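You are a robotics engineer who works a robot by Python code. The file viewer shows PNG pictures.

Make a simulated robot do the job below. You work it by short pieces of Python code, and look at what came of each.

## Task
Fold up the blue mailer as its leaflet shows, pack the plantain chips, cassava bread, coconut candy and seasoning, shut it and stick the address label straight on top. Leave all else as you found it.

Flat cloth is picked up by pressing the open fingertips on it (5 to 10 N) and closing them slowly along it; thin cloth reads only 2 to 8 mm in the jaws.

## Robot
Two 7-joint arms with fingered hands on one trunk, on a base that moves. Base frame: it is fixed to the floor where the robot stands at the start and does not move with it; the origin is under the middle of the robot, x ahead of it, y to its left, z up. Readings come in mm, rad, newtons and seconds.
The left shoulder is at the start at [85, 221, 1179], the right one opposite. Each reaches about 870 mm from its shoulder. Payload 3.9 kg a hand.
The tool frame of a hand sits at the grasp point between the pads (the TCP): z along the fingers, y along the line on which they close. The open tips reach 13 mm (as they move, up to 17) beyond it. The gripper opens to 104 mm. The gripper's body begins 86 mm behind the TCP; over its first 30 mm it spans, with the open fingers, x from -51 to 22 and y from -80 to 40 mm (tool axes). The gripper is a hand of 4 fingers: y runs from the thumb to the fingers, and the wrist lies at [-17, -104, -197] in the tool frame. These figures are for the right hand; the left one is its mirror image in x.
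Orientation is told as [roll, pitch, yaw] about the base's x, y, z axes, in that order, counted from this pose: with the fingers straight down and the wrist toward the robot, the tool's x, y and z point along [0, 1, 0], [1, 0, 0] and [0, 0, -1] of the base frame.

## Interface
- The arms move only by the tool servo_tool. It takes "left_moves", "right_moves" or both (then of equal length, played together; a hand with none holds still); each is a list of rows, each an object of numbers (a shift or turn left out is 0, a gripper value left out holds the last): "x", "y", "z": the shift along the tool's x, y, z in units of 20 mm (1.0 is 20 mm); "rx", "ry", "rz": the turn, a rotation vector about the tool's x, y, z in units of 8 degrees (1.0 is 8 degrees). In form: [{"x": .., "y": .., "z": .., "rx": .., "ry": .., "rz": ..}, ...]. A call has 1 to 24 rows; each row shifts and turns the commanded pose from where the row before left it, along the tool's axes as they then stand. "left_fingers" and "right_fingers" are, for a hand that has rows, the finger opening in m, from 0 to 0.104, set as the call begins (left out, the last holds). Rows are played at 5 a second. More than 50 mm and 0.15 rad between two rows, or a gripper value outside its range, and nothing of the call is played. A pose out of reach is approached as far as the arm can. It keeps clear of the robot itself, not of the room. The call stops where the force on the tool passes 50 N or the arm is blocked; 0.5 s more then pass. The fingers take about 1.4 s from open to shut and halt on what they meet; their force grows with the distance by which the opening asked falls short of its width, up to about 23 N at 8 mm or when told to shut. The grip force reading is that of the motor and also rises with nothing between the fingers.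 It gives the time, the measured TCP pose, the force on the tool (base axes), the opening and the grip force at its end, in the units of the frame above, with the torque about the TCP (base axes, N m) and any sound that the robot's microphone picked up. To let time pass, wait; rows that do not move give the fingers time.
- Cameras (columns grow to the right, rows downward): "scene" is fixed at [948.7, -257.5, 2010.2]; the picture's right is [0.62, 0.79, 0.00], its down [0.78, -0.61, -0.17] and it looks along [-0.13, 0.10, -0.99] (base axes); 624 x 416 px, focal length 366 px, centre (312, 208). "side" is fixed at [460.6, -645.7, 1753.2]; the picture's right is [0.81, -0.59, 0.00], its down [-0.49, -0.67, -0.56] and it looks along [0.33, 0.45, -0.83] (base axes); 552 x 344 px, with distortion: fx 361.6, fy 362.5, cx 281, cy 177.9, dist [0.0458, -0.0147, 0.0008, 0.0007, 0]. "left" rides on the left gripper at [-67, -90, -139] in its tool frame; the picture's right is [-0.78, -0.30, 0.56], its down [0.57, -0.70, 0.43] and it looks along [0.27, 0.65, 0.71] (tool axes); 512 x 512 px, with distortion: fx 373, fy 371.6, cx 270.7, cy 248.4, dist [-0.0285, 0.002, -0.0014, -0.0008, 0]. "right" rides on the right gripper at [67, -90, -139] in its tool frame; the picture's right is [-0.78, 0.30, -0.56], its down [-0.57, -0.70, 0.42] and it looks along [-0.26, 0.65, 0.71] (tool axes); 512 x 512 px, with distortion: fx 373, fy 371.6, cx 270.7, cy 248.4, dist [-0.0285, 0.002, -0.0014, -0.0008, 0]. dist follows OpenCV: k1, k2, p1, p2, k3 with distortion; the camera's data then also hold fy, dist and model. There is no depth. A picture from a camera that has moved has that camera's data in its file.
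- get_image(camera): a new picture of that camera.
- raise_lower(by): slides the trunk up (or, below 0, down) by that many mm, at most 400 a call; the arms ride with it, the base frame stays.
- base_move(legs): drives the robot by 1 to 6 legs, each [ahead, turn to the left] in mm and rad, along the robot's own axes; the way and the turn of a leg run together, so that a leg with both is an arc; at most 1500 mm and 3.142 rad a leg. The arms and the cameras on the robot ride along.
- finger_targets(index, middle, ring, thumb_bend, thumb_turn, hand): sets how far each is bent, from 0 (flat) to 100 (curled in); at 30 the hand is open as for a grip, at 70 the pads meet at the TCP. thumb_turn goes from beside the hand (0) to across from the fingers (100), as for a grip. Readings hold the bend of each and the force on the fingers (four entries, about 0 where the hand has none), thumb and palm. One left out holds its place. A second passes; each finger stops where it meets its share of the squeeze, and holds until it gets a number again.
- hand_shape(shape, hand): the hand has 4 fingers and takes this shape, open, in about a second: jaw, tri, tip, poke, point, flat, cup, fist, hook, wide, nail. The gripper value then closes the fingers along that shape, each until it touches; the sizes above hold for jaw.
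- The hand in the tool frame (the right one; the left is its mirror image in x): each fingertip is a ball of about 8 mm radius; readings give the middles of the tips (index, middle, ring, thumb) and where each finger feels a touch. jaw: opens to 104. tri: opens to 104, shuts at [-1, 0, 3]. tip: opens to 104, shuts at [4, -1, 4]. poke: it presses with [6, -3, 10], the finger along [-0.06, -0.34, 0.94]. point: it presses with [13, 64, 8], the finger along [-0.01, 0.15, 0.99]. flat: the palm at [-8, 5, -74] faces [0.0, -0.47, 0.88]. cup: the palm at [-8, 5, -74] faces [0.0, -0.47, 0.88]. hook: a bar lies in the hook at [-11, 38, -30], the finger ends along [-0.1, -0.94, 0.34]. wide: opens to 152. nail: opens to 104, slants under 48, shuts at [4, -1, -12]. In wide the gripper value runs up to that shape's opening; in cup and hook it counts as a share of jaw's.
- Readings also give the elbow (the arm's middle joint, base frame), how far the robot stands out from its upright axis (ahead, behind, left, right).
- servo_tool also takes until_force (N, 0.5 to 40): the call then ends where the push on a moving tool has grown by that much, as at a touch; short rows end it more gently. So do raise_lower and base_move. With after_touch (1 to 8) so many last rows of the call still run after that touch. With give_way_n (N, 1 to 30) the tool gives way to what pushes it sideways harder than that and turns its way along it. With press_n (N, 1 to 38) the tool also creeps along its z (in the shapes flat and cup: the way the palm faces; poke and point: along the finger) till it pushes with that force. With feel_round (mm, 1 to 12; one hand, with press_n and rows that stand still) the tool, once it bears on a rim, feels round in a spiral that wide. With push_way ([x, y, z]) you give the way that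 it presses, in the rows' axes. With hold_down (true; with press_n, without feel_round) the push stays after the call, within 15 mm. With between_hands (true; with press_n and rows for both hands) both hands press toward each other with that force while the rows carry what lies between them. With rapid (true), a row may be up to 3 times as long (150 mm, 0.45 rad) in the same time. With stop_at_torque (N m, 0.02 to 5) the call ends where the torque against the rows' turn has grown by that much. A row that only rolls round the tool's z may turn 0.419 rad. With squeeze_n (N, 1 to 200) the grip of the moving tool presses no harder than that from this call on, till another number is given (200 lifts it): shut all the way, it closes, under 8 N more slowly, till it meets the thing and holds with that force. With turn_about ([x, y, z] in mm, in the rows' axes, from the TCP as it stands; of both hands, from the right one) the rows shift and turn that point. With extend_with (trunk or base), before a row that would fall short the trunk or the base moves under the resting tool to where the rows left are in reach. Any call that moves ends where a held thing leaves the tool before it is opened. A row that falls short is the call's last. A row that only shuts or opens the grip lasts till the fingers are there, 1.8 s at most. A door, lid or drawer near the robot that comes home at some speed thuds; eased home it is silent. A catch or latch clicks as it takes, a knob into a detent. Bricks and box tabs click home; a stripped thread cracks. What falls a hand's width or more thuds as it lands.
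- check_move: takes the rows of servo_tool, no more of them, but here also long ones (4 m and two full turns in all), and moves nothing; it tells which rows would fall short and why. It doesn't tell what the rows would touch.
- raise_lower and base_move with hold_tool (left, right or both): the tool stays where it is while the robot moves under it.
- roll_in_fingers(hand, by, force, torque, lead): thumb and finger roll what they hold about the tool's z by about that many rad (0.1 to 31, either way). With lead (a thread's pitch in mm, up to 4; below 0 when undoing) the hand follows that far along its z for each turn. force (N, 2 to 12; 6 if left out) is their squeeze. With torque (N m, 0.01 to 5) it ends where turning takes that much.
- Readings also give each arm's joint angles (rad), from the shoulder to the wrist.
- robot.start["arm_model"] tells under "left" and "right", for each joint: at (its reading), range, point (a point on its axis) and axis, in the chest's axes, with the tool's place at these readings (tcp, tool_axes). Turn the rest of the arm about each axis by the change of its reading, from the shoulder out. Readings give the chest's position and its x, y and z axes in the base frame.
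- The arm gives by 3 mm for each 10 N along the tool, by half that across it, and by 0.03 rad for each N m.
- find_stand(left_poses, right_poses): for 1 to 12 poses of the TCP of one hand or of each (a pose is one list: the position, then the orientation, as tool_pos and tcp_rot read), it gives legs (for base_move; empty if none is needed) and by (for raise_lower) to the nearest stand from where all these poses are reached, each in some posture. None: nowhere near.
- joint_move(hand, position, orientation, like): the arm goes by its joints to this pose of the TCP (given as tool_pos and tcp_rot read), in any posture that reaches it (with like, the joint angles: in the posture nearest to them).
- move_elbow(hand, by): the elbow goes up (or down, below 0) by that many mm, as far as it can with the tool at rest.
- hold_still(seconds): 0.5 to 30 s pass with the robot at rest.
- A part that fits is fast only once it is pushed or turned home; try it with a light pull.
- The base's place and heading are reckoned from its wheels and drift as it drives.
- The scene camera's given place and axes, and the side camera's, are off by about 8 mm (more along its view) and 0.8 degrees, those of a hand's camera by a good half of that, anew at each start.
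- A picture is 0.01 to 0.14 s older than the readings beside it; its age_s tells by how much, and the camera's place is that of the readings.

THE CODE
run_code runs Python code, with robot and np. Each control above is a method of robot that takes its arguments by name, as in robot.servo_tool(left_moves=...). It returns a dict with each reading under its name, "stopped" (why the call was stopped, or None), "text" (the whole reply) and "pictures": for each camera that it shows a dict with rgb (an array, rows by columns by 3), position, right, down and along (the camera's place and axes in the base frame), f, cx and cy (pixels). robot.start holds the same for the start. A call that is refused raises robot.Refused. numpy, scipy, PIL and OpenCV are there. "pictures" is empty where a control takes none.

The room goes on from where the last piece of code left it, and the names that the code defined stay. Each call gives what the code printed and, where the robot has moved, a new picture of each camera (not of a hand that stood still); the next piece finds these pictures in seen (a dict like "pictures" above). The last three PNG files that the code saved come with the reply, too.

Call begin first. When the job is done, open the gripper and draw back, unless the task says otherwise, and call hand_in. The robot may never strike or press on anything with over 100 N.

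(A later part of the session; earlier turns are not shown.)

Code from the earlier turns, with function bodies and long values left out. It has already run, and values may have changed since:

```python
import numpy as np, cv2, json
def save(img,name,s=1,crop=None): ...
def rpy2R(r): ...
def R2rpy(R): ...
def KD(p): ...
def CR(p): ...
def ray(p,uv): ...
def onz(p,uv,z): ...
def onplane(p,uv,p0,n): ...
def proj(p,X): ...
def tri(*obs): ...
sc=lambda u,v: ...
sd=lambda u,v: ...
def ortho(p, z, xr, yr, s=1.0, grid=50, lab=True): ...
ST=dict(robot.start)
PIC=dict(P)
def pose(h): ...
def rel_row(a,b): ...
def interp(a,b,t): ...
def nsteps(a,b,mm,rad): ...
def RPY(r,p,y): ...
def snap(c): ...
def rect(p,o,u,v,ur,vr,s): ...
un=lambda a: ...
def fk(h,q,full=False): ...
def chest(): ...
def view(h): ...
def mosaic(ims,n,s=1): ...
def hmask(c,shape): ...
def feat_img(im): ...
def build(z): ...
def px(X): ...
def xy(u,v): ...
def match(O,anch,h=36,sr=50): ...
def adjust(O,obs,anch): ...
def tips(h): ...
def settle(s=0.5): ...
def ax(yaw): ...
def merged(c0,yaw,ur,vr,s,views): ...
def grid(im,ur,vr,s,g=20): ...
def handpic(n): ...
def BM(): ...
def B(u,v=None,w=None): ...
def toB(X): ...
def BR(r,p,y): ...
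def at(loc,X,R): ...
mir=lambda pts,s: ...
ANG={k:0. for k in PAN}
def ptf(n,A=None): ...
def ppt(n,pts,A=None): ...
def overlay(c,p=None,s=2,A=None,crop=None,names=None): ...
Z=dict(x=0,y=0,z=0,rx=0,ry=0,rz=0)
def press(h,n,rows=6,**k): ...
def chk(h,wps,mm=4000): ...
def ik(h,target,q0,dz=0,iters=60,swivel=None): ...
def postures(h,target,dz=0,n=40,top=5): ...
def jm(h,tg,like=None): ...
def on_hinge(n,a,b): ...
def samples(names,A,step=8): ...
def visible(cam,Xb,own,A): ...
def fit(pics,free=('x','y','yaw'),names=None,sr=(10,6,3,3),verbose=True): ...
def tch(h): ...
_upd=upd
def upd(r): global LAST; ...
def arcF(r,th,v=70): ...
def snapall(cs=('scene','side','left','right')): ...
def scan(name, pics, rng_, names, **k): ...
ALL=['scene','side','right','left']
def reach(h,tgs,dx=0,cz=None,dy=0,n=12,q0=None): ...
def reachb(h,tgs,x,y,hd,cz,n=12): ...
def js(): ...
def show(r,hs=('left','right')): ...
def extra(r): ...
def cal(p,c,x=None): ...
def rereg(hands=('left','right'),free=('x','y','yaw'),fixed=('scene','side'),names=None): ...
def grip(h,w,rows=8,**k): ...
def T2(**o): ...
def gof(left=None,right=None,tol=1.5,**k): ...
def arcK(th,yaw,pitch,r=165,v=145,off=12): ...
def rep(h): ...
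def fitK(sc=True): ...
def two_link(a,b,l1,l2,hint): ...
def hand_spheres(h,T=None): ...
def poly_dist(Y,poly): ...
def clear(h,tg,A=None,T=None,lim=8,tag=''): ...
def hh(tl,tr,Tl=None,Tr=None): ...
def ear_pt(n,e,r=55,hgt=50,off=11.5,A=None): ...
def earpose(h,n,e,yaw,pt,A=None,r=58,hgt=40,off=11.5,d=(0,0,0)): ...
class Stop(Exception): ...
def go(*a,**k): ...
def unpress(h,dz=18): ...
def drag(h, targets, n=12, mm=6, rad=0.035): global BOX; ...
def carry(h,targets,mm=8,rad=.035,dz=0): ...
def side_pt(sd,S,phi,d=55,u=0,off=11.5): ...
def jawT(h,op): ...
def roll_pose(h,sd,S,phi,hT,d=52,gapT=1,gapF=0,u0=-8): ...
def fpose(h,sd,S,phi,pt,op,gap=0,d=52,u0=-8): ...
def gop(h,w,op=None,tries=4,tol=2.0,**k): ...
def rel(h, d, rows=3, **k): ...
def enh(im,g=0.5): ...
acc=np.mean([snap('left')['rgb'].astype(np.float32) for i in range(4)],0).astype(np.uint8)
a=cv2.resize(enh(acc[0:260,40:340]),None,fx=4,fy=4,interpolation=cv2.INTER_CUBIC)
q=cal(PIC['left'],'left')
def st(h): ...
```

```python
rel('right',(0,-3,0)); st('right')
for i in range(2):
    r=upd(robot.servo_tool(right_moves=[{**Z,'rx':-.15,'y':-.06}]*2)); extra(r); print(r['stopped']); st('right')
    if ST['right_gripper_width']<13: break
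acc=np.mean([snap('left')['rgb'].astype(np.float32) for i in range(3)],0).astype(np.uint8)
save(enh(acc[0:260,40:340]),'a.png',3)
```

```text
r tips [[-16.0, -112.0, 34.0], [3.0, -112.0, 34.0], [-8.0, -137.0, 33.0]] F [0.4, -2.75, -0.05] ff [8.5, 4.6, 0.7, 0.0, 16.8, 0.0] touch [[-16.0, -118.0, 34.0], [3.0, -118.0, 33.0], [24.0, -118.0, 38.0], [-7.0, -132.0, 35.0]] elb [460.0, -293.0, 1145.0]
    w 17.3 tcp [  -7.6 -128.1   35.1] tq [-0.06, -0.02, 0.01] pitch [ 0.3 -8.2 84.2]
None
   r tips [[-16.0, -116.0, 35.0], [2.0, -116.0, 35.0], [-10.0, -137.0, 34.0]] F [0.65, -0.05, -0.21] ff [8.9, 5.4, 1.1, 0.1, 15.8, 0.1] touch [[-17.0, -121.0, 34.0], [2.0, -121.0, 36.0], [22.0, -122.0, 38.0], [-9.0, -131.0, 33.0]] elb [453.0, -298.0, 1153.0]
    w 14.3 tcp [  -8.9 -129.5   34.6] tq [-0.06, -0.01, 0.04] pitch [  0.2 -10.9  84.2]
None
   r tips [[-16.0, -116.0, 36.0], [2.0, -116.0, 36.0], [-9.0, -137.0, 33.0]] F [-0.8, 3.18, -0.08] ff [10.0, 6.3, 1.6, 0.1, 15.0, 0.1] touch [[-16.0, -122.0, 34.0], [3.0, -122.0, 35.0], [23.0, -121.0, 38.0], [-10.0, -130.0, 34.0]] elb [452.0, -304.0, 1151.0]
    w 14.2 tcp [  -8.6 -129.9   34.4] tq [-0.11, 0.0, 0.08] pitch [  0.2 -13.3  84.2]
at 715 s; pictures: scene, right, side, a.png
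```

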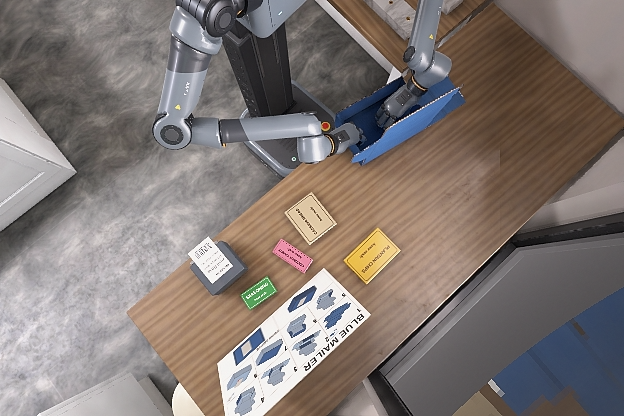

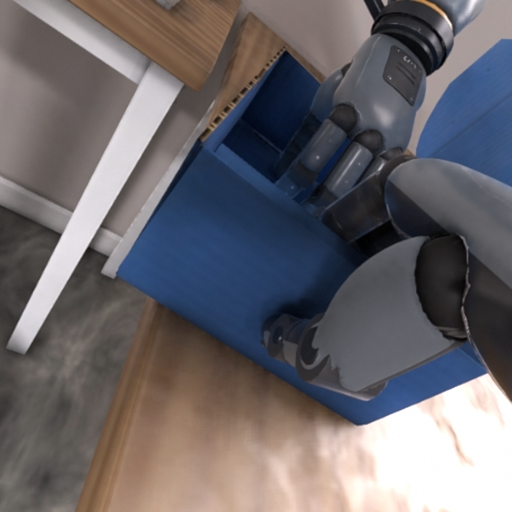

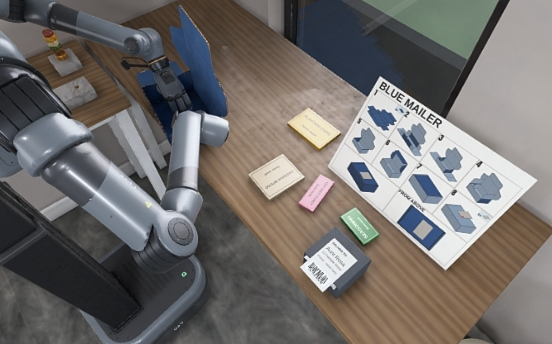

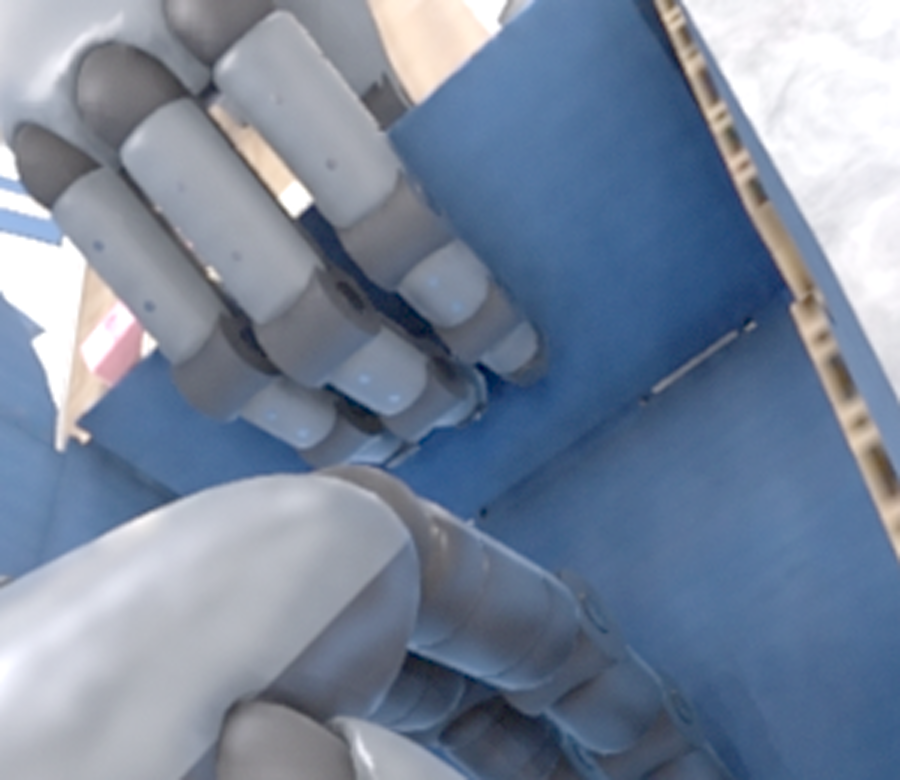

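```python
def odd(r):
    for l in r['text'].split('\n'):
        if not any(l.startswith(k) for k in('t:','left_','right_','trunk','robot x','stands','chest','left joints','right joints')): print('  >>',l)
_upd2=_upd
def upd(r):
    global LAST; LAST=r
    for l in r.get('text','').split('\n'):
        if any(k in l.lower() for k in('click','sound','thud','heard','microphone','crack')): print('  SOUND>>',l)
    return _upd2(r)
for i in range(3):
    r=upd(robot.servo_tool(right_moves=[{**Z,'rx':.28,'y':.03}]*2)); odd(r); st('right')
r=grip('right',45,rows=5); odd(r); settle(1)
acc=np.mean([snap('left')['rgb'].astype(np.float32) for i in range(3)],0).astype(np.uint8)
save(enh(acc[0:260,40:340]),'a.png',3)
```

```text
r tips [[-17.0, -117.0, 34.0], [2.0, -117.0, 35.0], [-9.0, -138.0, 34.0]] F [-2.01, 1.47, 0.24] ff [9.7, 6.9, 1.3, 0.0, 16.9, 0.0] touch [[-17.0, -122.0, 35.0], [2.0, -122.0, 34.0], [23.0, -123.0, 40.0], [-9.0, -133.0, 33.0]] elb [455.0, -296.0, 1150.0]
    w 10.3 tcp [  -8.6 -130.6   35.8] tq [0.0, 0.02, 0.06] pitch [ 0.5 -9.  84.1]
   r tips [[-15.0, -117.0, 33.0], [4.0, -116.0, 34.0], [-6.0, -137.0, 34.0]] F [-1.6, 0.02, -0.21] ff [9.4, 5.9, 0.6, 0.0, 16.4, 0.0] touch [[-15.0, -123.0, 33.0], [5.0, -122.0, 34.0], [24.0, -122.0, 38.0], [-7.0, -131.0, 33.0]] elb [464.0, -289.0, 1146.0]
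    w 9.9 tcp [  -6.7 -129.6   36. ] tq [-0.02, -0.02, 0.01] pitch [ 0.5 -4.6 84.3]
   r tips [[-17.0, -117.0, 34.0], [2.0, -116.0, 34.0], [-9.0, -137.0, 35.0]] F [0.05, -2.29, 1.16] ff [9.9, 6.9, 0.2, 0.0, 18.9, 0.0] touch [[-16.0, -123.0, 33.0], [3.0, -123.0, 34.0], None, [-8.0, -132.0, 35.0]] elb [477.0, -280.0, 1142.0]
    w 8.6 tcp [  -8.1 -128.9   36.6] tq [0.02, -0.03, 0.03] pitch [ 0.2 -0.1 84.1]
  SOUND>> heard: click, click
R box [  -8.9 -126.5   36.3] rpy [ 0.3 -0.1 90.2] F [-1.0, -1.0, 0.4] w 45.5 ff [0.0, 0.0, 0.1, 0.0, 0.0, 0.0] elb [473, -283, 1141] q [0.2, 0.9, -0.8, 2.2, 0.9, -0.9, -0.4]
  + heard : click, click
  >> heard: click, click
at 723 s; pictures: scene, right, side, a.png
```

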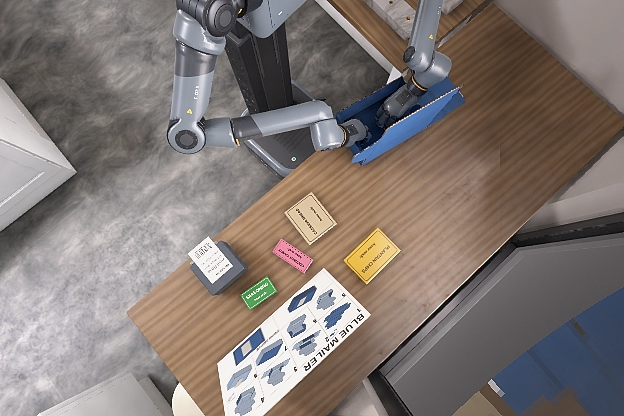

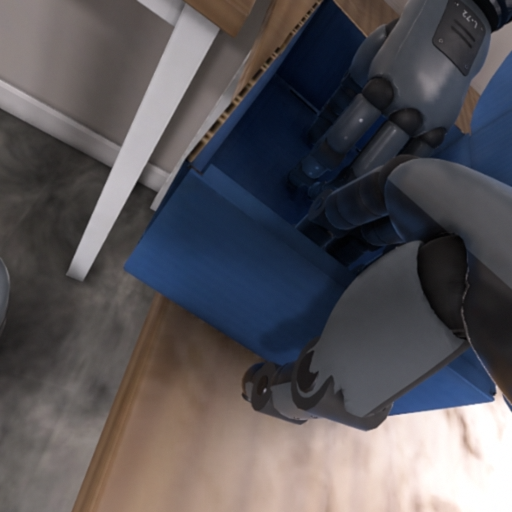

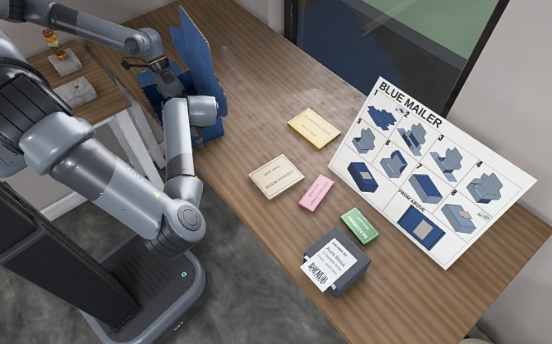

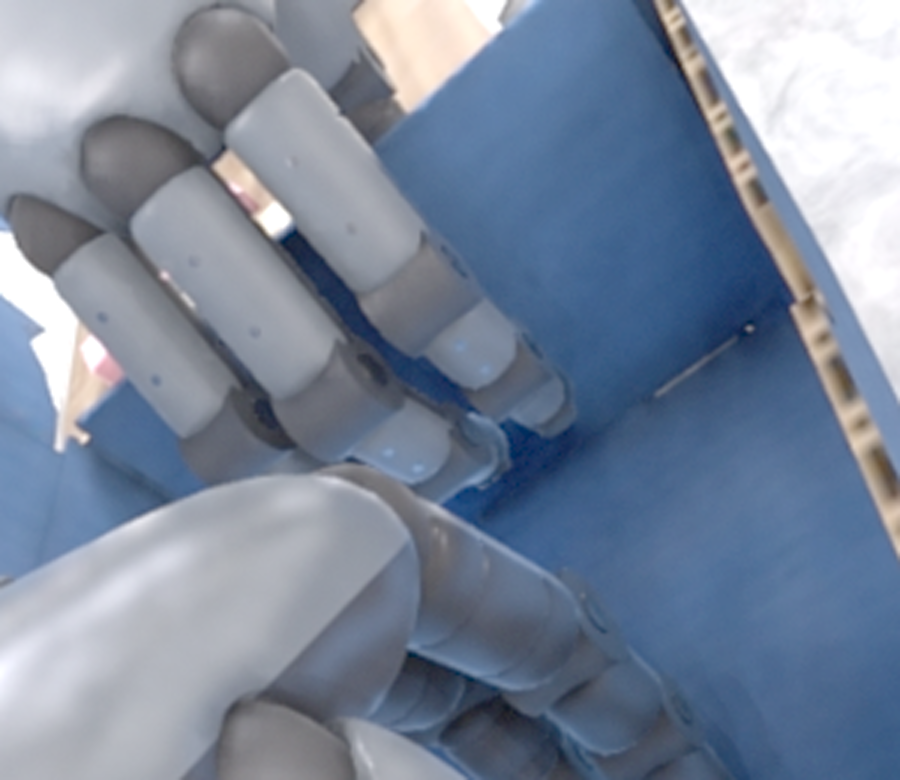

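```python
ANG.update(Sr=90,Pr=90,Ir=90,Efr=90,Ekr=90)
unpress('left'); go(left=(B(-20,38,135),BR(0,0,-82)),mm=15); go(left=(B(-70,230,150),BR(0,0,-65)))
snapall(); fit(ALL,free=('x','y','yaw','K','F','L'),sr=(8,4,3)); fit(ALL,free=('Efl','Ekl','Wl'),sr=(6,4,3))
gof(right=(B(-8,-124.5,38),BR(0,0,90)),mm=4)
grip('right',0,rows=6)
carry('right',[(720,180,3),(712,95,20)])
snapall(); fit(ALL,free=('x','y','yaw'),sr=(25,15,8,4)); fit(ALL,free=('x','y','yaw','K','L','F'),sr=(4,3))
save(mosaic([overlay('scene',s=3,crop=(240,40,480,280)),overlay('left',s=1.4)],2),'a.png')
```

```text
L box [-17.   38.  135.9] rpy [  0.2  -0.1 -81.7] F [0.1, 0.2, 0.9] w 49.3 ff [0.1, 0.0, 0.0, 0.1, 0.0, 0.0] elb [424, 599, 1244] q [0.7, 1.1, -1.0, 2.1, 1.6, -1.0, -0.7]
  off left [ 3.  -0.3  0.9] 0.4
L box [-70.1 228.3 151.8] rpy [  0.1   0.2 -65.4] F [-0.6, 0.2, 0.5] w 49.3 ff [0.0, 0.0, 0.0, 0.0, 0.0, 0.0] elb [312, 643, 1339] q [0.4, 1.6, -0.7, 2.1, 2.0, -0.9, -1.0]
fit {'x': 695.1, 'y': 226.3, 'yaw': -6.0, 'K': 88.8, 'F': 89.9, 'L': -1.2} n [('scene', 322), ('side', 292), ('right', 191), ('left', 297)] med 0.51
fit {'Efl': 93.6, 'Ekl': 96.0, 'Wl': 15.8} n [('scene', 322), ('side', 290), ('right', 186), ('left', 296)] med 0.5
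R box [  -7.6 -125.1   38.1] rpy [-0.2 -0.2 90.2] F [-0.8, -0.5, -0.1] w 45.5 ff [0.1, 0.1, 0.0, 0.0, 0.0, 0.1] elb [472, -283, 1145] q [0.1, 0.9, -0.8, 2.2, 0.9, -0.9, -0.4]
R box [  -7.4 -125.4   37.8] rpy [-0.2 -0.2 90.3] F [0.0, -0.5, -0.1] w 4.2 ff [11.4, 5.3, 4.7, 0.0, 21.4, 0.0] elb [472, -283, 1145] q [0.2, 0.9, -0.8, 2.2, 0.9, -0.9, -0.4]
every row is in reach
right fingertips at the last pose, as now bent (base frame): [[738.0, -20.0, 900.0], [755.0, -14.0, 899.0], [773.0, -7.0, 903.0], [752.0, -36.0, 900.0]]
R box [  77.9 -244.8   39.7] rpy [ -0.2  -0.5 116.3] F [-0.1, 0.5, -0.6] w 4.2 ff [14.0, 4.7, 2.4, 0.0, 21.3, 0.0] elb [514, -307, 1190] q [0.3, 1.1, -0.6, 1.8, 1.7, -1.2, -1.3]
fit {'x': 725.9, 'y': 95.6, 'yaw': 13.2} n [('scene', 305), ('side', 286), ('right', 183), ('left', 363)] med 0.52
fit {'x': 726.2, 'y': 95.8, 'yaw': 13.2, 'K': 88.8, 'L': -1.2, 'F': 88.9} n [('scene', 291), ('side', 287), ('right', 175), ('left', 367)] med 0.51
at 741 s; pictures: scene, right, left, side, a.png
```

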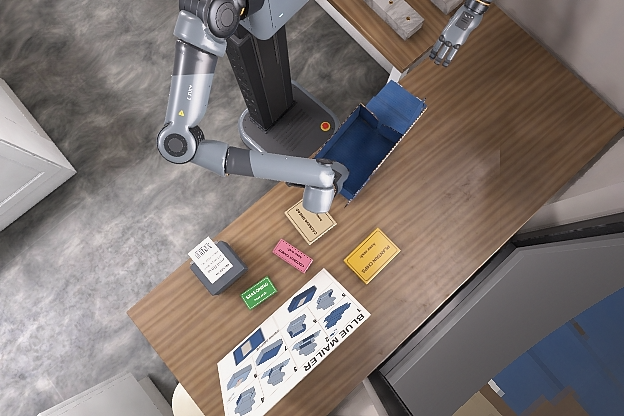

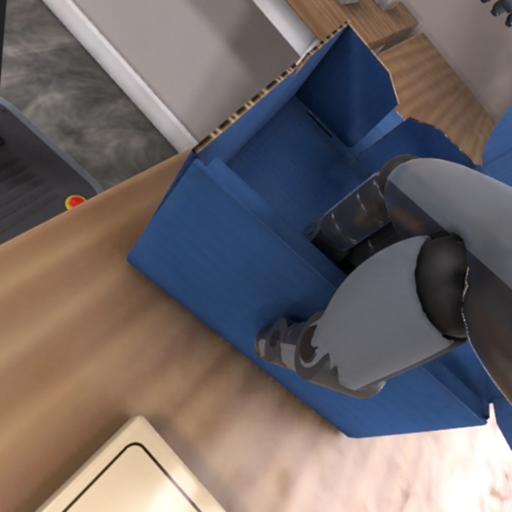

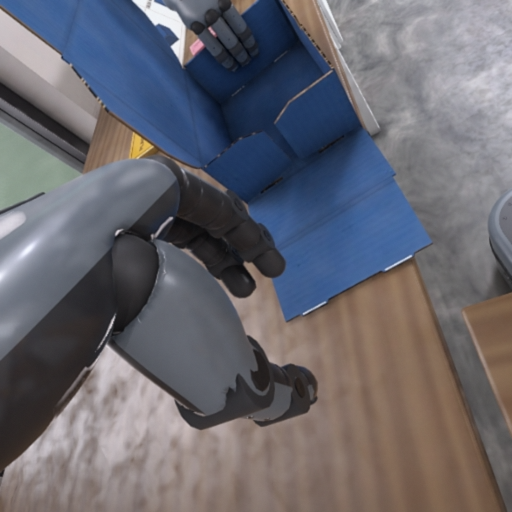

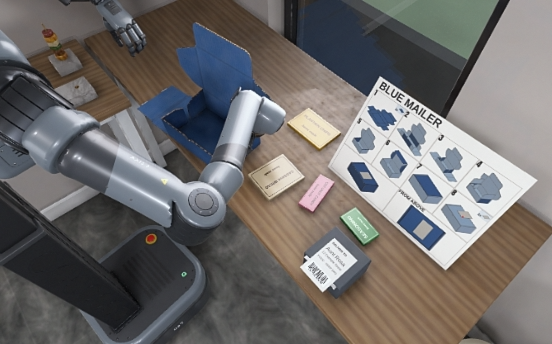

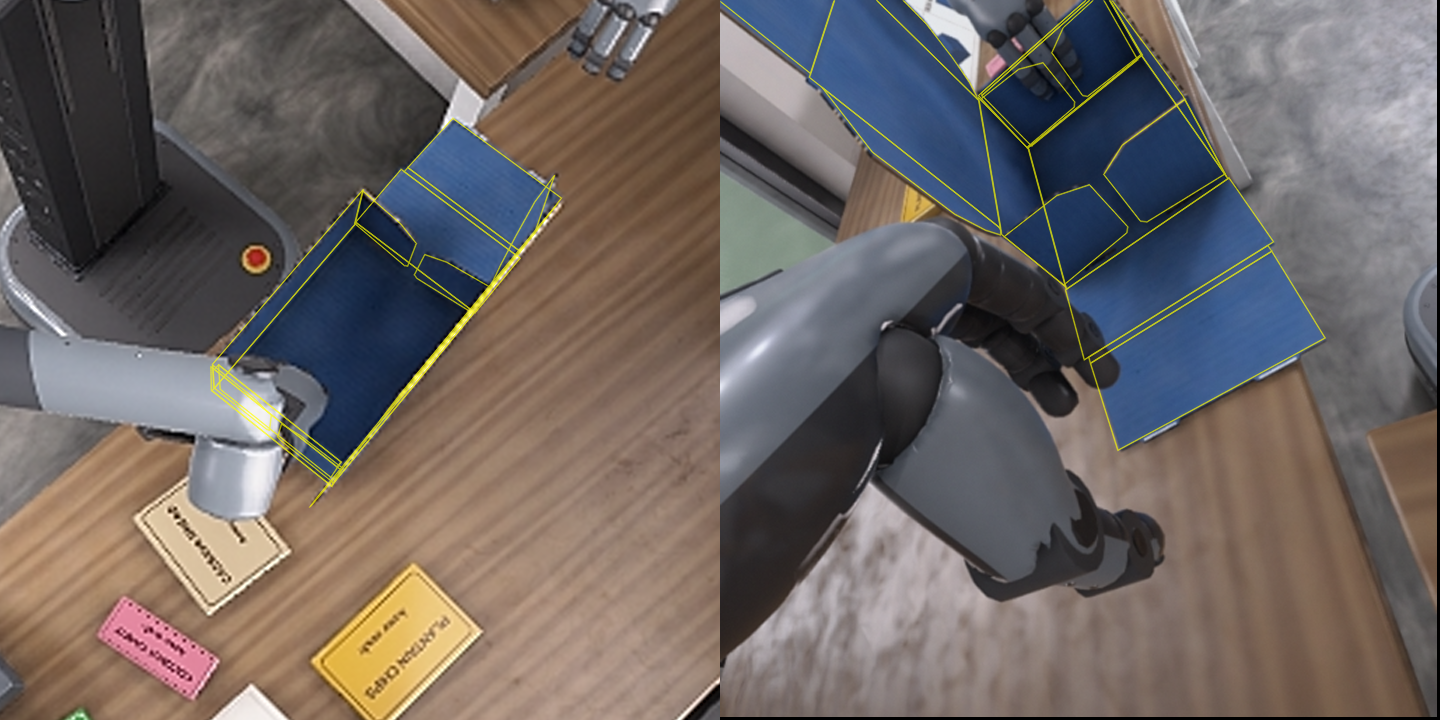

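```python
carry('right',[(703,82,18)])
grip('right',40,rows=5)
go(right=(pose('right')[0]+[0,0,100],None),mm=15,soft=True)
snapall(); fit(ALL,free=('x','y','yaw'),sr=(25,15,8,4)); fit(ALL,free=('x','y','yaw','K','L','F'),sr=(4,3))
q=cal(PIC['left'],'left')
E=np.array([onz(q,uv,861) for uv in[(440,338),(470,415),(505,505),(462,308),(510,430)]]); print(E,toB(E))
save(overlay('left',s=1.6),'a.png')
```

```text
every row is in reach
right fingertips at the last pose, as now bent (base frame): [[723.0, -31.0, 899.0], [741.0, -24.0, 899.0], [759.0, -18.0, 903.0], [740.0, -47.0, 900.0]]
R box [ -22.  -130.9   37.9] rpy [ -0.3  -0.2 101.8] F [0.4, 1.0, -0.8] w 2.7 ff [13.6, 4.9, 2.5, 0.0, 21.0, 0.0] elb [506, -309, 1197] q [0.3, 1.1, -0.6, 1.9, 1.7, -1.2, -1.4]
R box [  -6.4 -122.7   38. ] rpy [-0.3 -0.1 97.1] F [-0.1, -1.3, -0.9] w 37.5 ff [0.1, 0.0, 0.0, 0.0, 0.0, 0.0] elb [508, -310, 1199] q [0.3, 1.1, -0.6, 1.9, 1.7, -1.2, -1.4]
R box [  -5.8 -120.   137.5] rpy [-0.3 -0.1 97.1] F [-0.5, -0.6, -0.2] w 37.5 ff [0.1, 0.1, 0.1, 0.0, 0.0, 0.0] elb [511, -327, 1237] q [0.3, 1.2, -0.5, 2.0, 1.8, -1.3, -1.2]
  off right [-0.2  2.8 -0.5] 0.0
fit {'x': 704.0, 'y': 82.1, 'yaw': 18.0} n [('scene', 304), ('side', 299), ('right', 222), ('left', 349)] med 0.53
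fit {'x': 704.0, 'y': 82.2, 'yaw': 18.0, 'K': 89.3, 'L': -1.7, 'F': 89.3} n [('scene', 302), ('side', 298), ('right', 224), ('left', 360)] med 0.5
[[599.  447.  861. ]
 [593.5 501.9 861. ]
 [588.1 553.2 861. ]
 [577.9 428.3 861. ]
 [572.9 513.3 861. ]] [[ 12.9 379.4  -3. ]
 [ 24.6 433.3  -3. ]
 [ 35.4 483.7  -3. ]
 [-12.9 368.   -3. ]
 [  8.5 450.5  -3. ]]
at 747 s; pictures: scene, right, side, a.png
```

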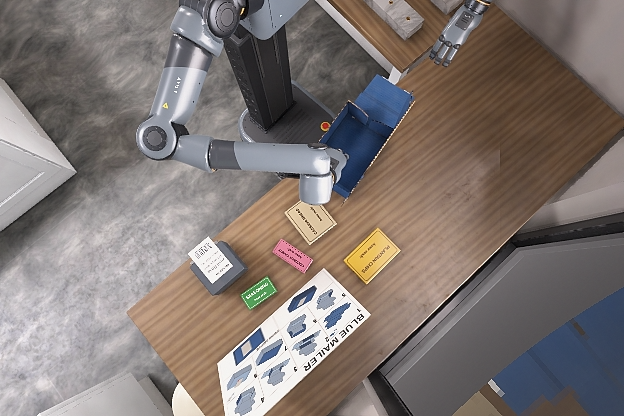

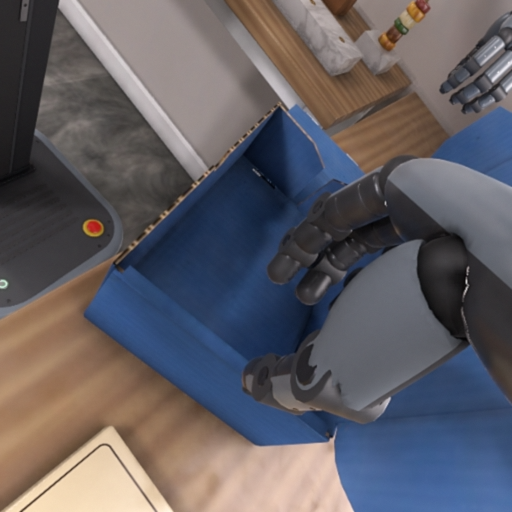

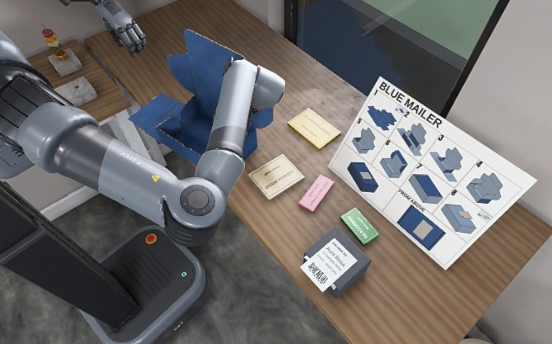

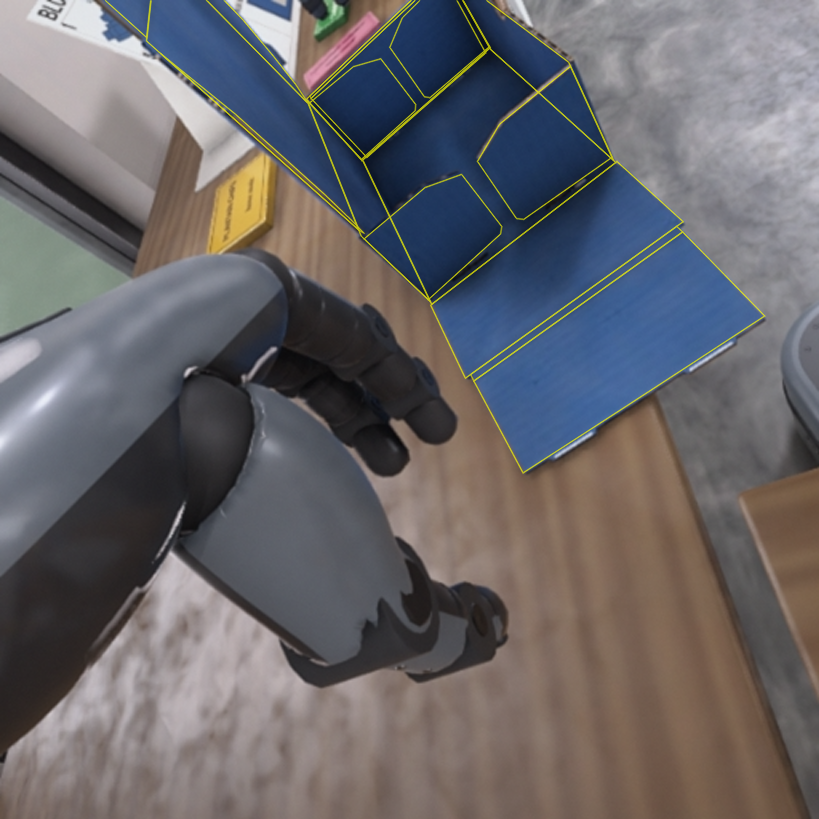

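```python
upd(robot.hand_shape(shape='point',hand='left')); settle(1.5); upd(robot.finger_targets(index=0,hand='left')); settle(3); print(ST['left_fingertips']); LI=np.array(ST['left_fingertips'][0])
go(right=(B(-20,-38,135),BR(0,0,82)),rf=50)
HOLD=(B(-20,-38,15),BR(0,0,82)); clear('right',HOLD,lim=15)
gof(right=HOLD,mm=15); r=press('right',14); assert r['right_wrist_force'][2]>8
Rn=BR(0,-5,-60)
WN=[at(LI,B(20,215,185),Rn),at(LI,B(40,160,185),Rn),at(LI,B(92,160,183),Rn)]
for w in WN: clear('left',w,lim=12,tag=hh(w,pose('right')))
chk('left',WN)
go(left=WN[:2],mm=15); go(left=WN[2],mm=5); rep('left'); go(left=[WN[1],WN[0]],mm=12)
snapall(); scan('K',ALL,range(72,94,1),['Wr','T','L','Wl']); fit(ALL,free=('x','y','yaw','K','L','F'),sr=(4,3))
```

```text
[[-16.4, 95.2, -24.2], [11.3, -6.7, -55.8], [28.9, -10.3, -60.9], [-18.4, 30.2, -26.9]]
R box [-20.8 -39.3 136.4] rpy [ 0.3  0.  81.9] F [0.2, 0.6, 1.2] w 47.7 ff [0.2, 0.0, 0.0, 0.0, 0.0, 0.1] elb [502, -327, 1226] q [0.3, 1.2, -0.6, 2.3, 1.6, -1.1, -0.7]
 floor:idxT=2 floor:midT=2 floor:thT=4 table:idxT=5 floor:ringT=6 floor:idx2=13 floor:mid2=14 floor:th2=15
R box [-19.3 -38.8  15.8] rpy [ 0.   0.2 81.9] F [0.2, -0.4, 0.2] w 47.7 ff [0.0, 0.0, 0.0, 0.0, 0.0, 0.1] elb [497, -302, 1174] q [0.2, 1.0, -0.8, 2.0, 1.4, -1.0, -0.9]
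R box [-19.2 -37.2  11.1] rpy [ 0.  0. 82.] F [-1.9, -2.0, 14.5] w 50.4 ff [7.9, 1.7, 0.1, 0.0, 4.4, 0.0] elb [496, -302, 1170] q [0.2, 1.0, -0.8, 2.0, 1.4, -1.0, -0.9]
(218, 'idxT', 'mid1') 
(172, 'idxT', 'mid1') 
(186, 'idxT', 'ring1') Wl:idx2=-1 Wl:idx1=0 Wl:idxT=4
every row is in reach
left fingertips at the last pose, as now bent (base frame): [[744.0, 263.0, 1046.0], [685.0, 354.0, 1068.0], [695.0, 370.0, 1073.0], [695.0, 306.0, 1043.0]]
L box [  8.5 248.1 151. ] rpy [ -0.3  -4.9 -60.1] F [-0.1, 0.2, 0.6] w 50.4 ff [0.0, 0.1, 0.0, 0.0, 0.1, 0.0] elb [366, 634, 1389] q [1.4, 1.6, -2.1, 2.4, 0.2, -0.3, 1.1]
L box [ 61.9 248.9 151.4] rpy [  0.1  -5.  -59.9] F [-1.5, -0.2, 0.5] w 50.4 ff [1.1, 0.0, 0.0, 0.0, 0.1, 0.0] elb [394, 626, 1398] q [1.5, 1.5, -2.1, 2.3, 0.3, -0.2, 1.0]
   l tips [[94.0, 161.0, 184.0], [66.0, 265.0, 207.0], [60.0, 216.0, 181.0]] F [-0.97, -0.43, -0.71] ff [1.0, 0.1, 0.0, 0.0, 0.0, 0.0] touch [[100.0, 161.0, 182.0], None, None, None] elb [394.0, 626.0, 1398.0]
L box [-12.1 304.3 150.1] rpy [  0.1  -5.2 -59.8] F [-0.2, -0.1, 0.0] w 50.3 ff [0.0, 0.0, 0.1, 0.0, 0.1, 0.1] elb [299, 632, 1406] q [1.3, 1.8, -2.2, 2.5, 0.2, -0.2, 0.9]
  off left [-0.2  0.8 -2.5] 0.3
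scan K 85.0 score 18.9 med 5.1
fit {'x': 703.6, 'y': 82.7, 'yaw': 18.0, 'K': 84.6, 'L': -1.2, 'F': 89.4} n [('scene', 281), ('side', 353), ('right', 162), ('left', 310)] med 0.5
at 773 s; pictures: scene, right, left, side
```

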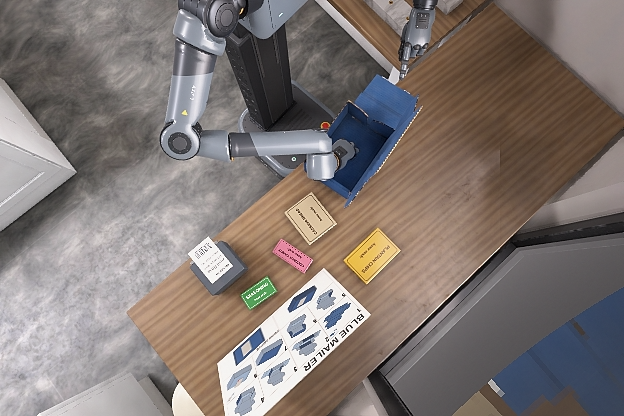

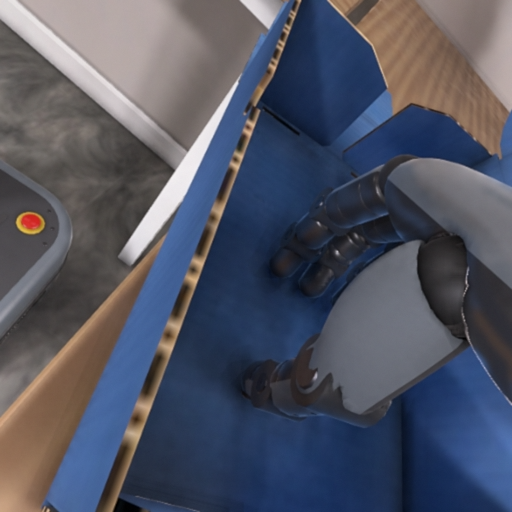

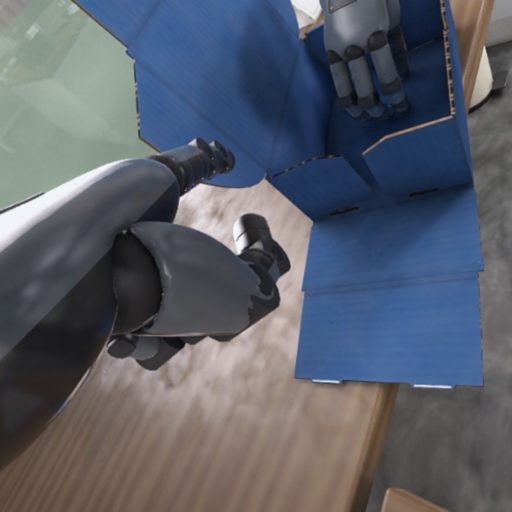

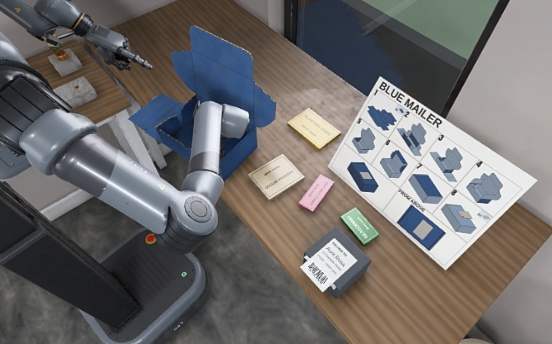

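```python
fit(ALL,free=('Wl',),sr=(6,4,3))
W=[at(LI,B(50,176,185),Rn),at(LI,B(108,176,183),Rn)]
go(left=W[0],mm=15); go(left=W[1],mm=5); rep('left'); go(left=[W[0],WN[0]],mm=12)
snapall(); scan('K',ALL,range(72,94,1),['Ekl','K']); scan('L',ALL,range(-14,6,1),['Wr','T','L']); scan('Wl',ALL,range(-6,22,2),['Wl']); fit(ALL,free=('x','y','yaw','K','L','Wl'),sr=(4,3))
print(ppt('Wl',[(200,166),(234,188.5),(176,142)]))
```

```text
fit {'Wl': 10.8} n [('scene', 286), ('side', 355), ('right', 164), ('left', 317)] med 0.5
L box [ 16.1 264.  153.1] rpy [  0.1  -5.  -60.3] F [0.2, -0.7, 0.2] w 50.3 ff [0.0, 0.0, 0.0, 0.1, 0.0, 0.0] elb [353, 633, 1397] q [1.4, 1.6, -2.2, 2.4, 0.2, -0.2, 1.0]
L box [ 76.9 264.1 151.5] rpy [  0.1  -5.2 -60.1] F [-1.0, -1.0, 0.6] w 50.8 ff [1.1, 0.0, 0.0, 0.1, 0.1, 0.1] elb [393, 623, 1403] q [1.6, 1.5, -2.2, 2.3, 0.4, -0.1, 1.0]
   l tips [[110.0, 172.0, 190.0], [81.0, 280.0, 207.0], [75.0, 231.0, 181.0]] F [-1.34, -0.04, 0.03] ff [0.8, 0.1, 0.0, 0.0, 0.0, 0.1] touch [[118.0, 167.0, 192.0], None, None, None] elb [393.0, 622.0, 1405.0]
L box [ -9.8 303.8 151.9] rpy [ -0.2  -5.  -59.7] F [0.2, 0.4, 0.1] w 50.2 ff [0.0, 0.0, 0.0, 0.0, 0.1, 0.0] elb [297, 635, 1406] q [1.4, 1.8, -2.3, 2.5, 0.3, -0.2, 0.8]
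  off left [ 1.9  1.5 -0.7] 0.3
scan K 85.0 score 20.6 med 17.8
scan L -2.0 score 13.3 med 4.1
scan Wl 0.0 score 6.7 med 4.5
fit {'x': 703.1, 'y': 83.5, 'yaw': 18.0, 'K': 85.0, 'L': -1.8, 'Wl': 0.2} n [('scene', 301), ('side', 353), ('right', 161), ('left', 321)] med 0.52
[[ 93.7 166.  117. ]
 [ 97.6 188.5 150.7]
 [ 90.9 142.   93.1]]
at 782 s; pictures: scene, side
```

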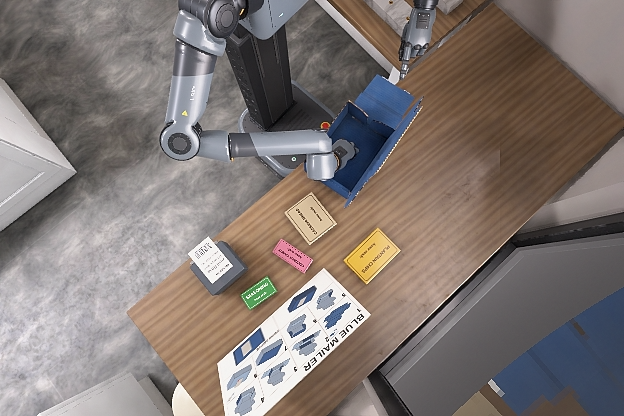

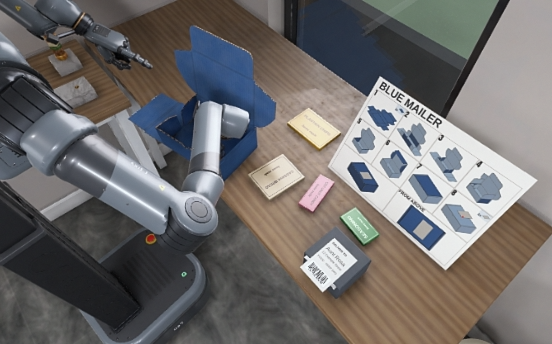

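```python
Ra=BR(0,-12,-35)
WA=[at(LI,B(-110,290,70),Ra),at(LI,B(-104,285,-40),Ra),at(LI,B(-56,256,-40),Ra)]
SA=[(8,-12,-35,-55,45),(20,-12,-42,-53,48),(35,-12,-55,-48,52),(50,-12,-68,-40,55),(65,-11,-78,-30,55),(80,-9,-86,-20,55),(90,-8,-90,-12,55)]
WS=[at(LI,B(side_pt('l',S,0,u=u,d=d)),BR(0,pt,yw)) for S,pt,yw,u,d in SA]
def side_table(w,h='left'):
    N,C,Rr=hand_spheres(h); X=w[0]+C@w[1].T
    dy=424-(578-X[:,0])*0.066-X[:,1]; dz=X[:,2]-861; d=np.hypot(np.maximum(dy,0),np.maximum(dz,0))-Rr
    dx=(630-X[:,1]*0.068)-X[:,0]; d2=np.hypot(np.maximum(dx,0),np.maximum(dz,0))-Rr
    return f'side {d.min():.0f} {N[d.argmin()]} main {d2.min():.0f} {N[d2.argmin()]}'
for w in WA: clear('left',w,lim=10,tag=side_table(w))
for a,w in zip(SA,WS): clear('left',w,{'Sl':a[0]},lim=10,tag=f'{a[0]} {side_table(w)}')
chk('left',WA+WS)
reach('left',WA+WS[2::2])
```

```text
side 64 ring1 main 114 idxT 
side 2 palm main 83 idxT table:thT=-57
side 9 palm main 29 idxT table:thT=-57 Il:idx1=-8 Il:idx2=-8
8 side 26 ring2 main 31 idxT table:thT=-11 Il:idx2=-10 Il:idxT=0 Il:idx1=7
20 side 39 ring1 main 44 idxT Il:idx2=-11 Il:idxT=0 Il:idx1=1
35 side 66 th1 main 70 idxT Il:idx2=-10 Il:idx1=-3 Il:idxT=0
50 side 95 th1 main 94 ring1 Il:idx2=-3 Il:idxT=0 Il:idx1=6
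65 side 125 th1 main 113 thT Il:idxT=0 Il:idx2=2
80 side 153 th1 main 126 thT Il:idxT=1 Il:idx2=5
90 side 169 th1 main 132 thT Il:idxT=1 Il:idx2=7
left hand would fall short: row 7, 8, 9, 10 (row 7: joint 3, 7 at its end (1 is at the shoulder); short by 9.0 mm and 0.052 rad; another posture of the arm reaches the last pose; with extend_with the robot looks for a place from which the rows are in reach)
left fingertips at the last pose, as now bent (base frame): [[646.0, 211.0, 1009.0], [640.0, 320.0, 1027.0], [657.0, 329.0, 1031.0], [625.0, 272.0, 1003.0]]
   l [429.4 366.8 890.5] ('m0.26', [-0.4, 1.6, -1.1, 2.3, -1.4, -0.6, 2.3], [207.0, 629.0, 1320.0])
   l [436.7 363.9 780.5] ('m0.64', [-0.1, 1.3, -1.4, 1.9, -1.5, -0.6, 2.4], [223.0, 614.0, 1223.0])
   l [491.3 351.1 780.5] ('m0.67', [-0.3, 1.2, -1.1, 1.8, -1.4, -0.4, 2.2], [202.0, 593.0, 1193.0])
   l [519.9 372.  890.9] ('m0.43', [-0.6, 1.2, -0.4, 2.1, -1.3, 0.2, 1.9], [143.0, 585.0, 1234.0])
   l [582.9 348.7 947.3] ('m0.50', [-0.3, 1.0, -0.3, 2.0, -1.5, 0.9, 2.0], [206.0, 582.0, 1174.0])
   l [636.2 303.8 971. ] ('m0.24', [0.1, 0.9, -0.5, 2.3, 1.3, -1.1, -0.7], [291.0, 581.0, 1150.0])
at 782 s; pictures: scene, side
```

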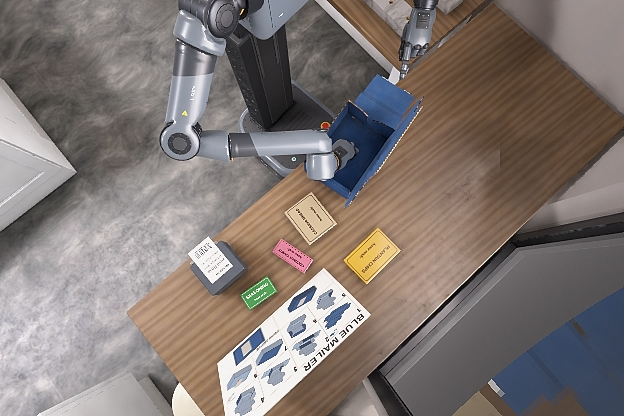

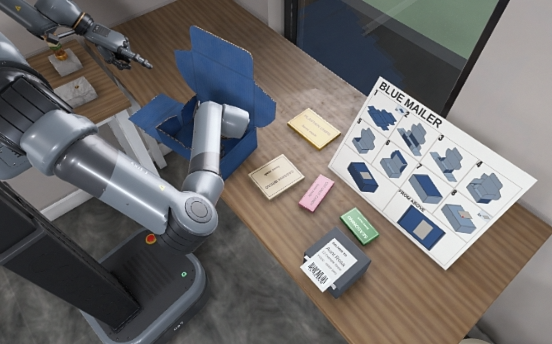

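```python
Ra=BR(0,-8,-20)
WA=[at(LI,B(-108,258,60),Ra),at(LI,B(-104,256,-42),Ra),at(LI,B(-57,240,-42),Ra)]
SA=[(8,-8,-22,-56,30),(20,-9,-32,-54,38),(35,-10,-50,-48,48),(50,-11,-66,-40,55),(65,-11,-78,-30,55),(80,-9,-86,-20,55),(90,-8,-90,-12,55)]
WS=[at(LI,B(side_pt('l',S,0,u=u,d=d)),BR(0,pt,yw)) for S,pt,yw,u,d in SA]
for w in WA: clear('left',w,lim=10,tag=side_table(w))
for a,w in zip(SA[:3],WS): clear('left',w,{'Sl':a[0]},lim=10,tag=f'{a[0]} {side_table(w)}')
def track(h,q0,tgs):
    q=np.array(q0,float)
    for tg in tgs:
        q,e,el,m=ik(h,tg,q); print('  e%.3f m%.2f'%(e,m),np.round(q,1).tolist(),el.round().tolist())
track('left',[-.5,.5,0,2.2,0.3,-1.3,0],WA+WS)
```

```text
side 86 ring1 main 100 idxT 
side 52 palm main 76 idxT table:thT=-54
side 56 palm main 26 idxT table:thT=-54 Il:idx1=-7 Il:idx2=-7
8 side 57 ring1 main 27 idxT Il:idx2=-10 table:thT=-9 Il:idxT=0 Il:idx1=9
20 side 53 ring1 main 40 idxT Il:idx2=-10 Il:idxT=0 Il:idx1=4
35 side 72 ring1 main 68 idxT Il:idx2=-12 Il:idx1=-6 Il:idxT=0
  e0.000 m0.00 [-1.2, 0.7, -0.6, 2.3, -1.0, -0.4, 1.1] [14.0, 422.0, 1235.0]
  e0.000 m0.12 [-1.0, 0.4, -0.5, 1.9, -1.1, -0.1, 1.1] [34.0, 357.0, 1174.0]
  e0.000 m0.37 [-0.8, 0.6, -0.6, 1.9, -1.0, -0.4, 1.2] [76.0, 430.0, 1142.0]
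  e0.001 m0.35 [-0.8, 0.7, -0.7, 2.1, -0.8, -0.5, 1.1] [74.0, 470.0, 1167.0]
  e0.001 m0.31 [-0.8, 1.0, -0.6, 2.2, -0.7, -0.4, 1.1] [94.0, 527.0, 1198.0]
  e0.002 m0.25 [-0.6, 1.3, -0.6, 2.3, -0.4, -0.2, 1.0] [161.0, 603.0, 1257.0]
  e0.000 m0.25 [-0.1, 1.6, -0.9, 2.3, -0.3, 0.0, 1.0] [240.0, 636.0, 1308.0]
  e0.001 m0.32 [0.6, 1.6, -1.5, 2.2, -0.4, 0.2, 1.2] [311.0, 643.0, 1334.0]
  e0.000 m0.42 [1.0, 1.5, -1.8, 2.1, -0.6, 0.3, 1.4] [368.0, 636.0, 1344.0]
  e0.000 m0.49 [1.2, 1.4, -1.9, 2.0, -0.6, 0.3, 1.5] [402.0, 627.0, 1344.0]
at 782 s; pictures: none, as the robot has not moved
```

```python
unpress('right'); go(right=(B(-20,-38,60),BR(0,0,82)),mm=12)
r=upd(robot.base_move(legs=[[-90,0]],hold_tool='both')); show(r); extra(r)
r=upd(robot.move_elbow(hand='left',by=-220)); show(r,['left']); extra(r)
snapall(); rereg(free=('x','y','yaw','K','F'))
Ra=BR(0,-8,-20)
WA=[at(LI,B(-108,258,60),Ra),at(LI,B(-104,256,-42),Ra),at(LI,B(-57,240,-42),Ra)]
WS=[at(LI,B(side_pt('l',S,0,u=u,d=d)),BR(0,pt,yw)) for S,pt,yw,u,d in SA]
chk('left',WA+WS); track('left',ST['left_joint angles'],WA+WS)
```

```text
R box [-21.  -38.1  58.4] rpy [-0.1  0.2 81.9] F [-0.3, 1.0, 0.3] w 50.3 ff [0.0, 0.0, 0.0, 0.0, 0.0, 0.0] elb [497, -313, 1190] q [0.2, 1.1, -0.7, 2.1, 1.4, -1.0, -0.8]
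L box [ -9.7 300.  152.6] rpy [ -0.3  -4.8 -59.8] F [0.3, -0.2, -1.6] w 50.2 ff [0.0, 0.0, 0.0, 0.0, 0.0, 0.1] elb [289, 607, 1419] q [1.7, 1.6, -2.3, 2.3, 0.5, -0.1, 0.9]
R box [-19.9 -37.9  59.2] rpy [ 0.1  0.2 81.9] F [-1.5, 0.3, 0.0] w 50.3 ff [0.0, 0.1, 0.1, 0.1, 0.0, 0.0] elb [463, -282, 1174] q [0.5, 0.9, -0.7, 1.8, 1.5, -1.1, -0.9]
L box [-10.  300.1 152.5] rpy [ -0.3  -4.8 -59.8] F [0.3, 0.3, 0.0] w 50.2 ff [0.0, 0.1, 0.1, 0.0, 0.0, 0.0] elb [203, 607, 1228] q [0.1, 1.2, -0.5, 2.3, 1.2, -0.8, -0.1]
  + left hand out of reach, approached as far as the arm can : row 1
fit {'x': 701.2, 'y': 82.4, 'yaw': 17.9, 'K': 84.7, 'F': 89.5} n [('left', 312), ('right', 157)] med 0.62
fit {'x': 702.9, 'y': 82.8, 'yaw': 18.0} n [('scene', 305), ('side', 322)] med 0.47
every row is in reach
left fingertips at the last pose, as now bent (base frame): [[645.0, 212.0, 1008.0], [639.0, 321.0, 1026.0], [656.0, 331.0, 1030.0], [624.0, 274.0, 1002.0]]
  e0.000 m0.19 [-0.9, 0.6, -0.6, 2.3, -0.5, -0.6, 0.7] [-25.0, 415.0, 1158.0]
  e0.002 m0.39 [-0.8, 0.4, -0.6, 1.9, -0.6, -0.4, 0.7] [-1.0, 377.0, 1121.0]
  e0.000 m0.56 [-0.6, 0.4, -0.6, 1.9, -0.5, -0.5, 0.7] [39.0, 395.0, 1094.0]
  e0.000 m0.43 [-0.6, 0.6, -0.6, 2.1, -0.4, -0.6, 0.7] [34.0, 433.0, 1111.0]
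  e0.000 m0.34 [-0.5, 0.8, -0.6, 2.2, -0.1, -0.5, 0.6] [53.0, 502.0, 1142.0]
  e0.000 m0.28 [-0.3, 1.2, -0.7, 2.2, 0.3, -0.3, 0.5] [126.0, 593.0, 1220.0]
  e0.001 m0.27 [0.5, 1.5, -1.3, 2.2, 0.8, -0.1, 0.1] [224.0, 626.0, 1309.0]
  e0.000 m0.06 [1.7, 1.3, -2.5, 2.1, 1.2, 0.3, 0.0] [360.0, 583.0, 1412.0]
  e0.000 m0.00 [1.8, 1.1, -2.6, 2.0, 0.9, 0.4, 0.4] [401.0, 550.0, 1430.0]
  e0.000 m0.00 [1.8, 1.0, -2.6, 1.9, 0.8, 0.4, 0.5] [425.0, 527.0, 1434.0]
at 792 s; pictures: scene, right, side
```

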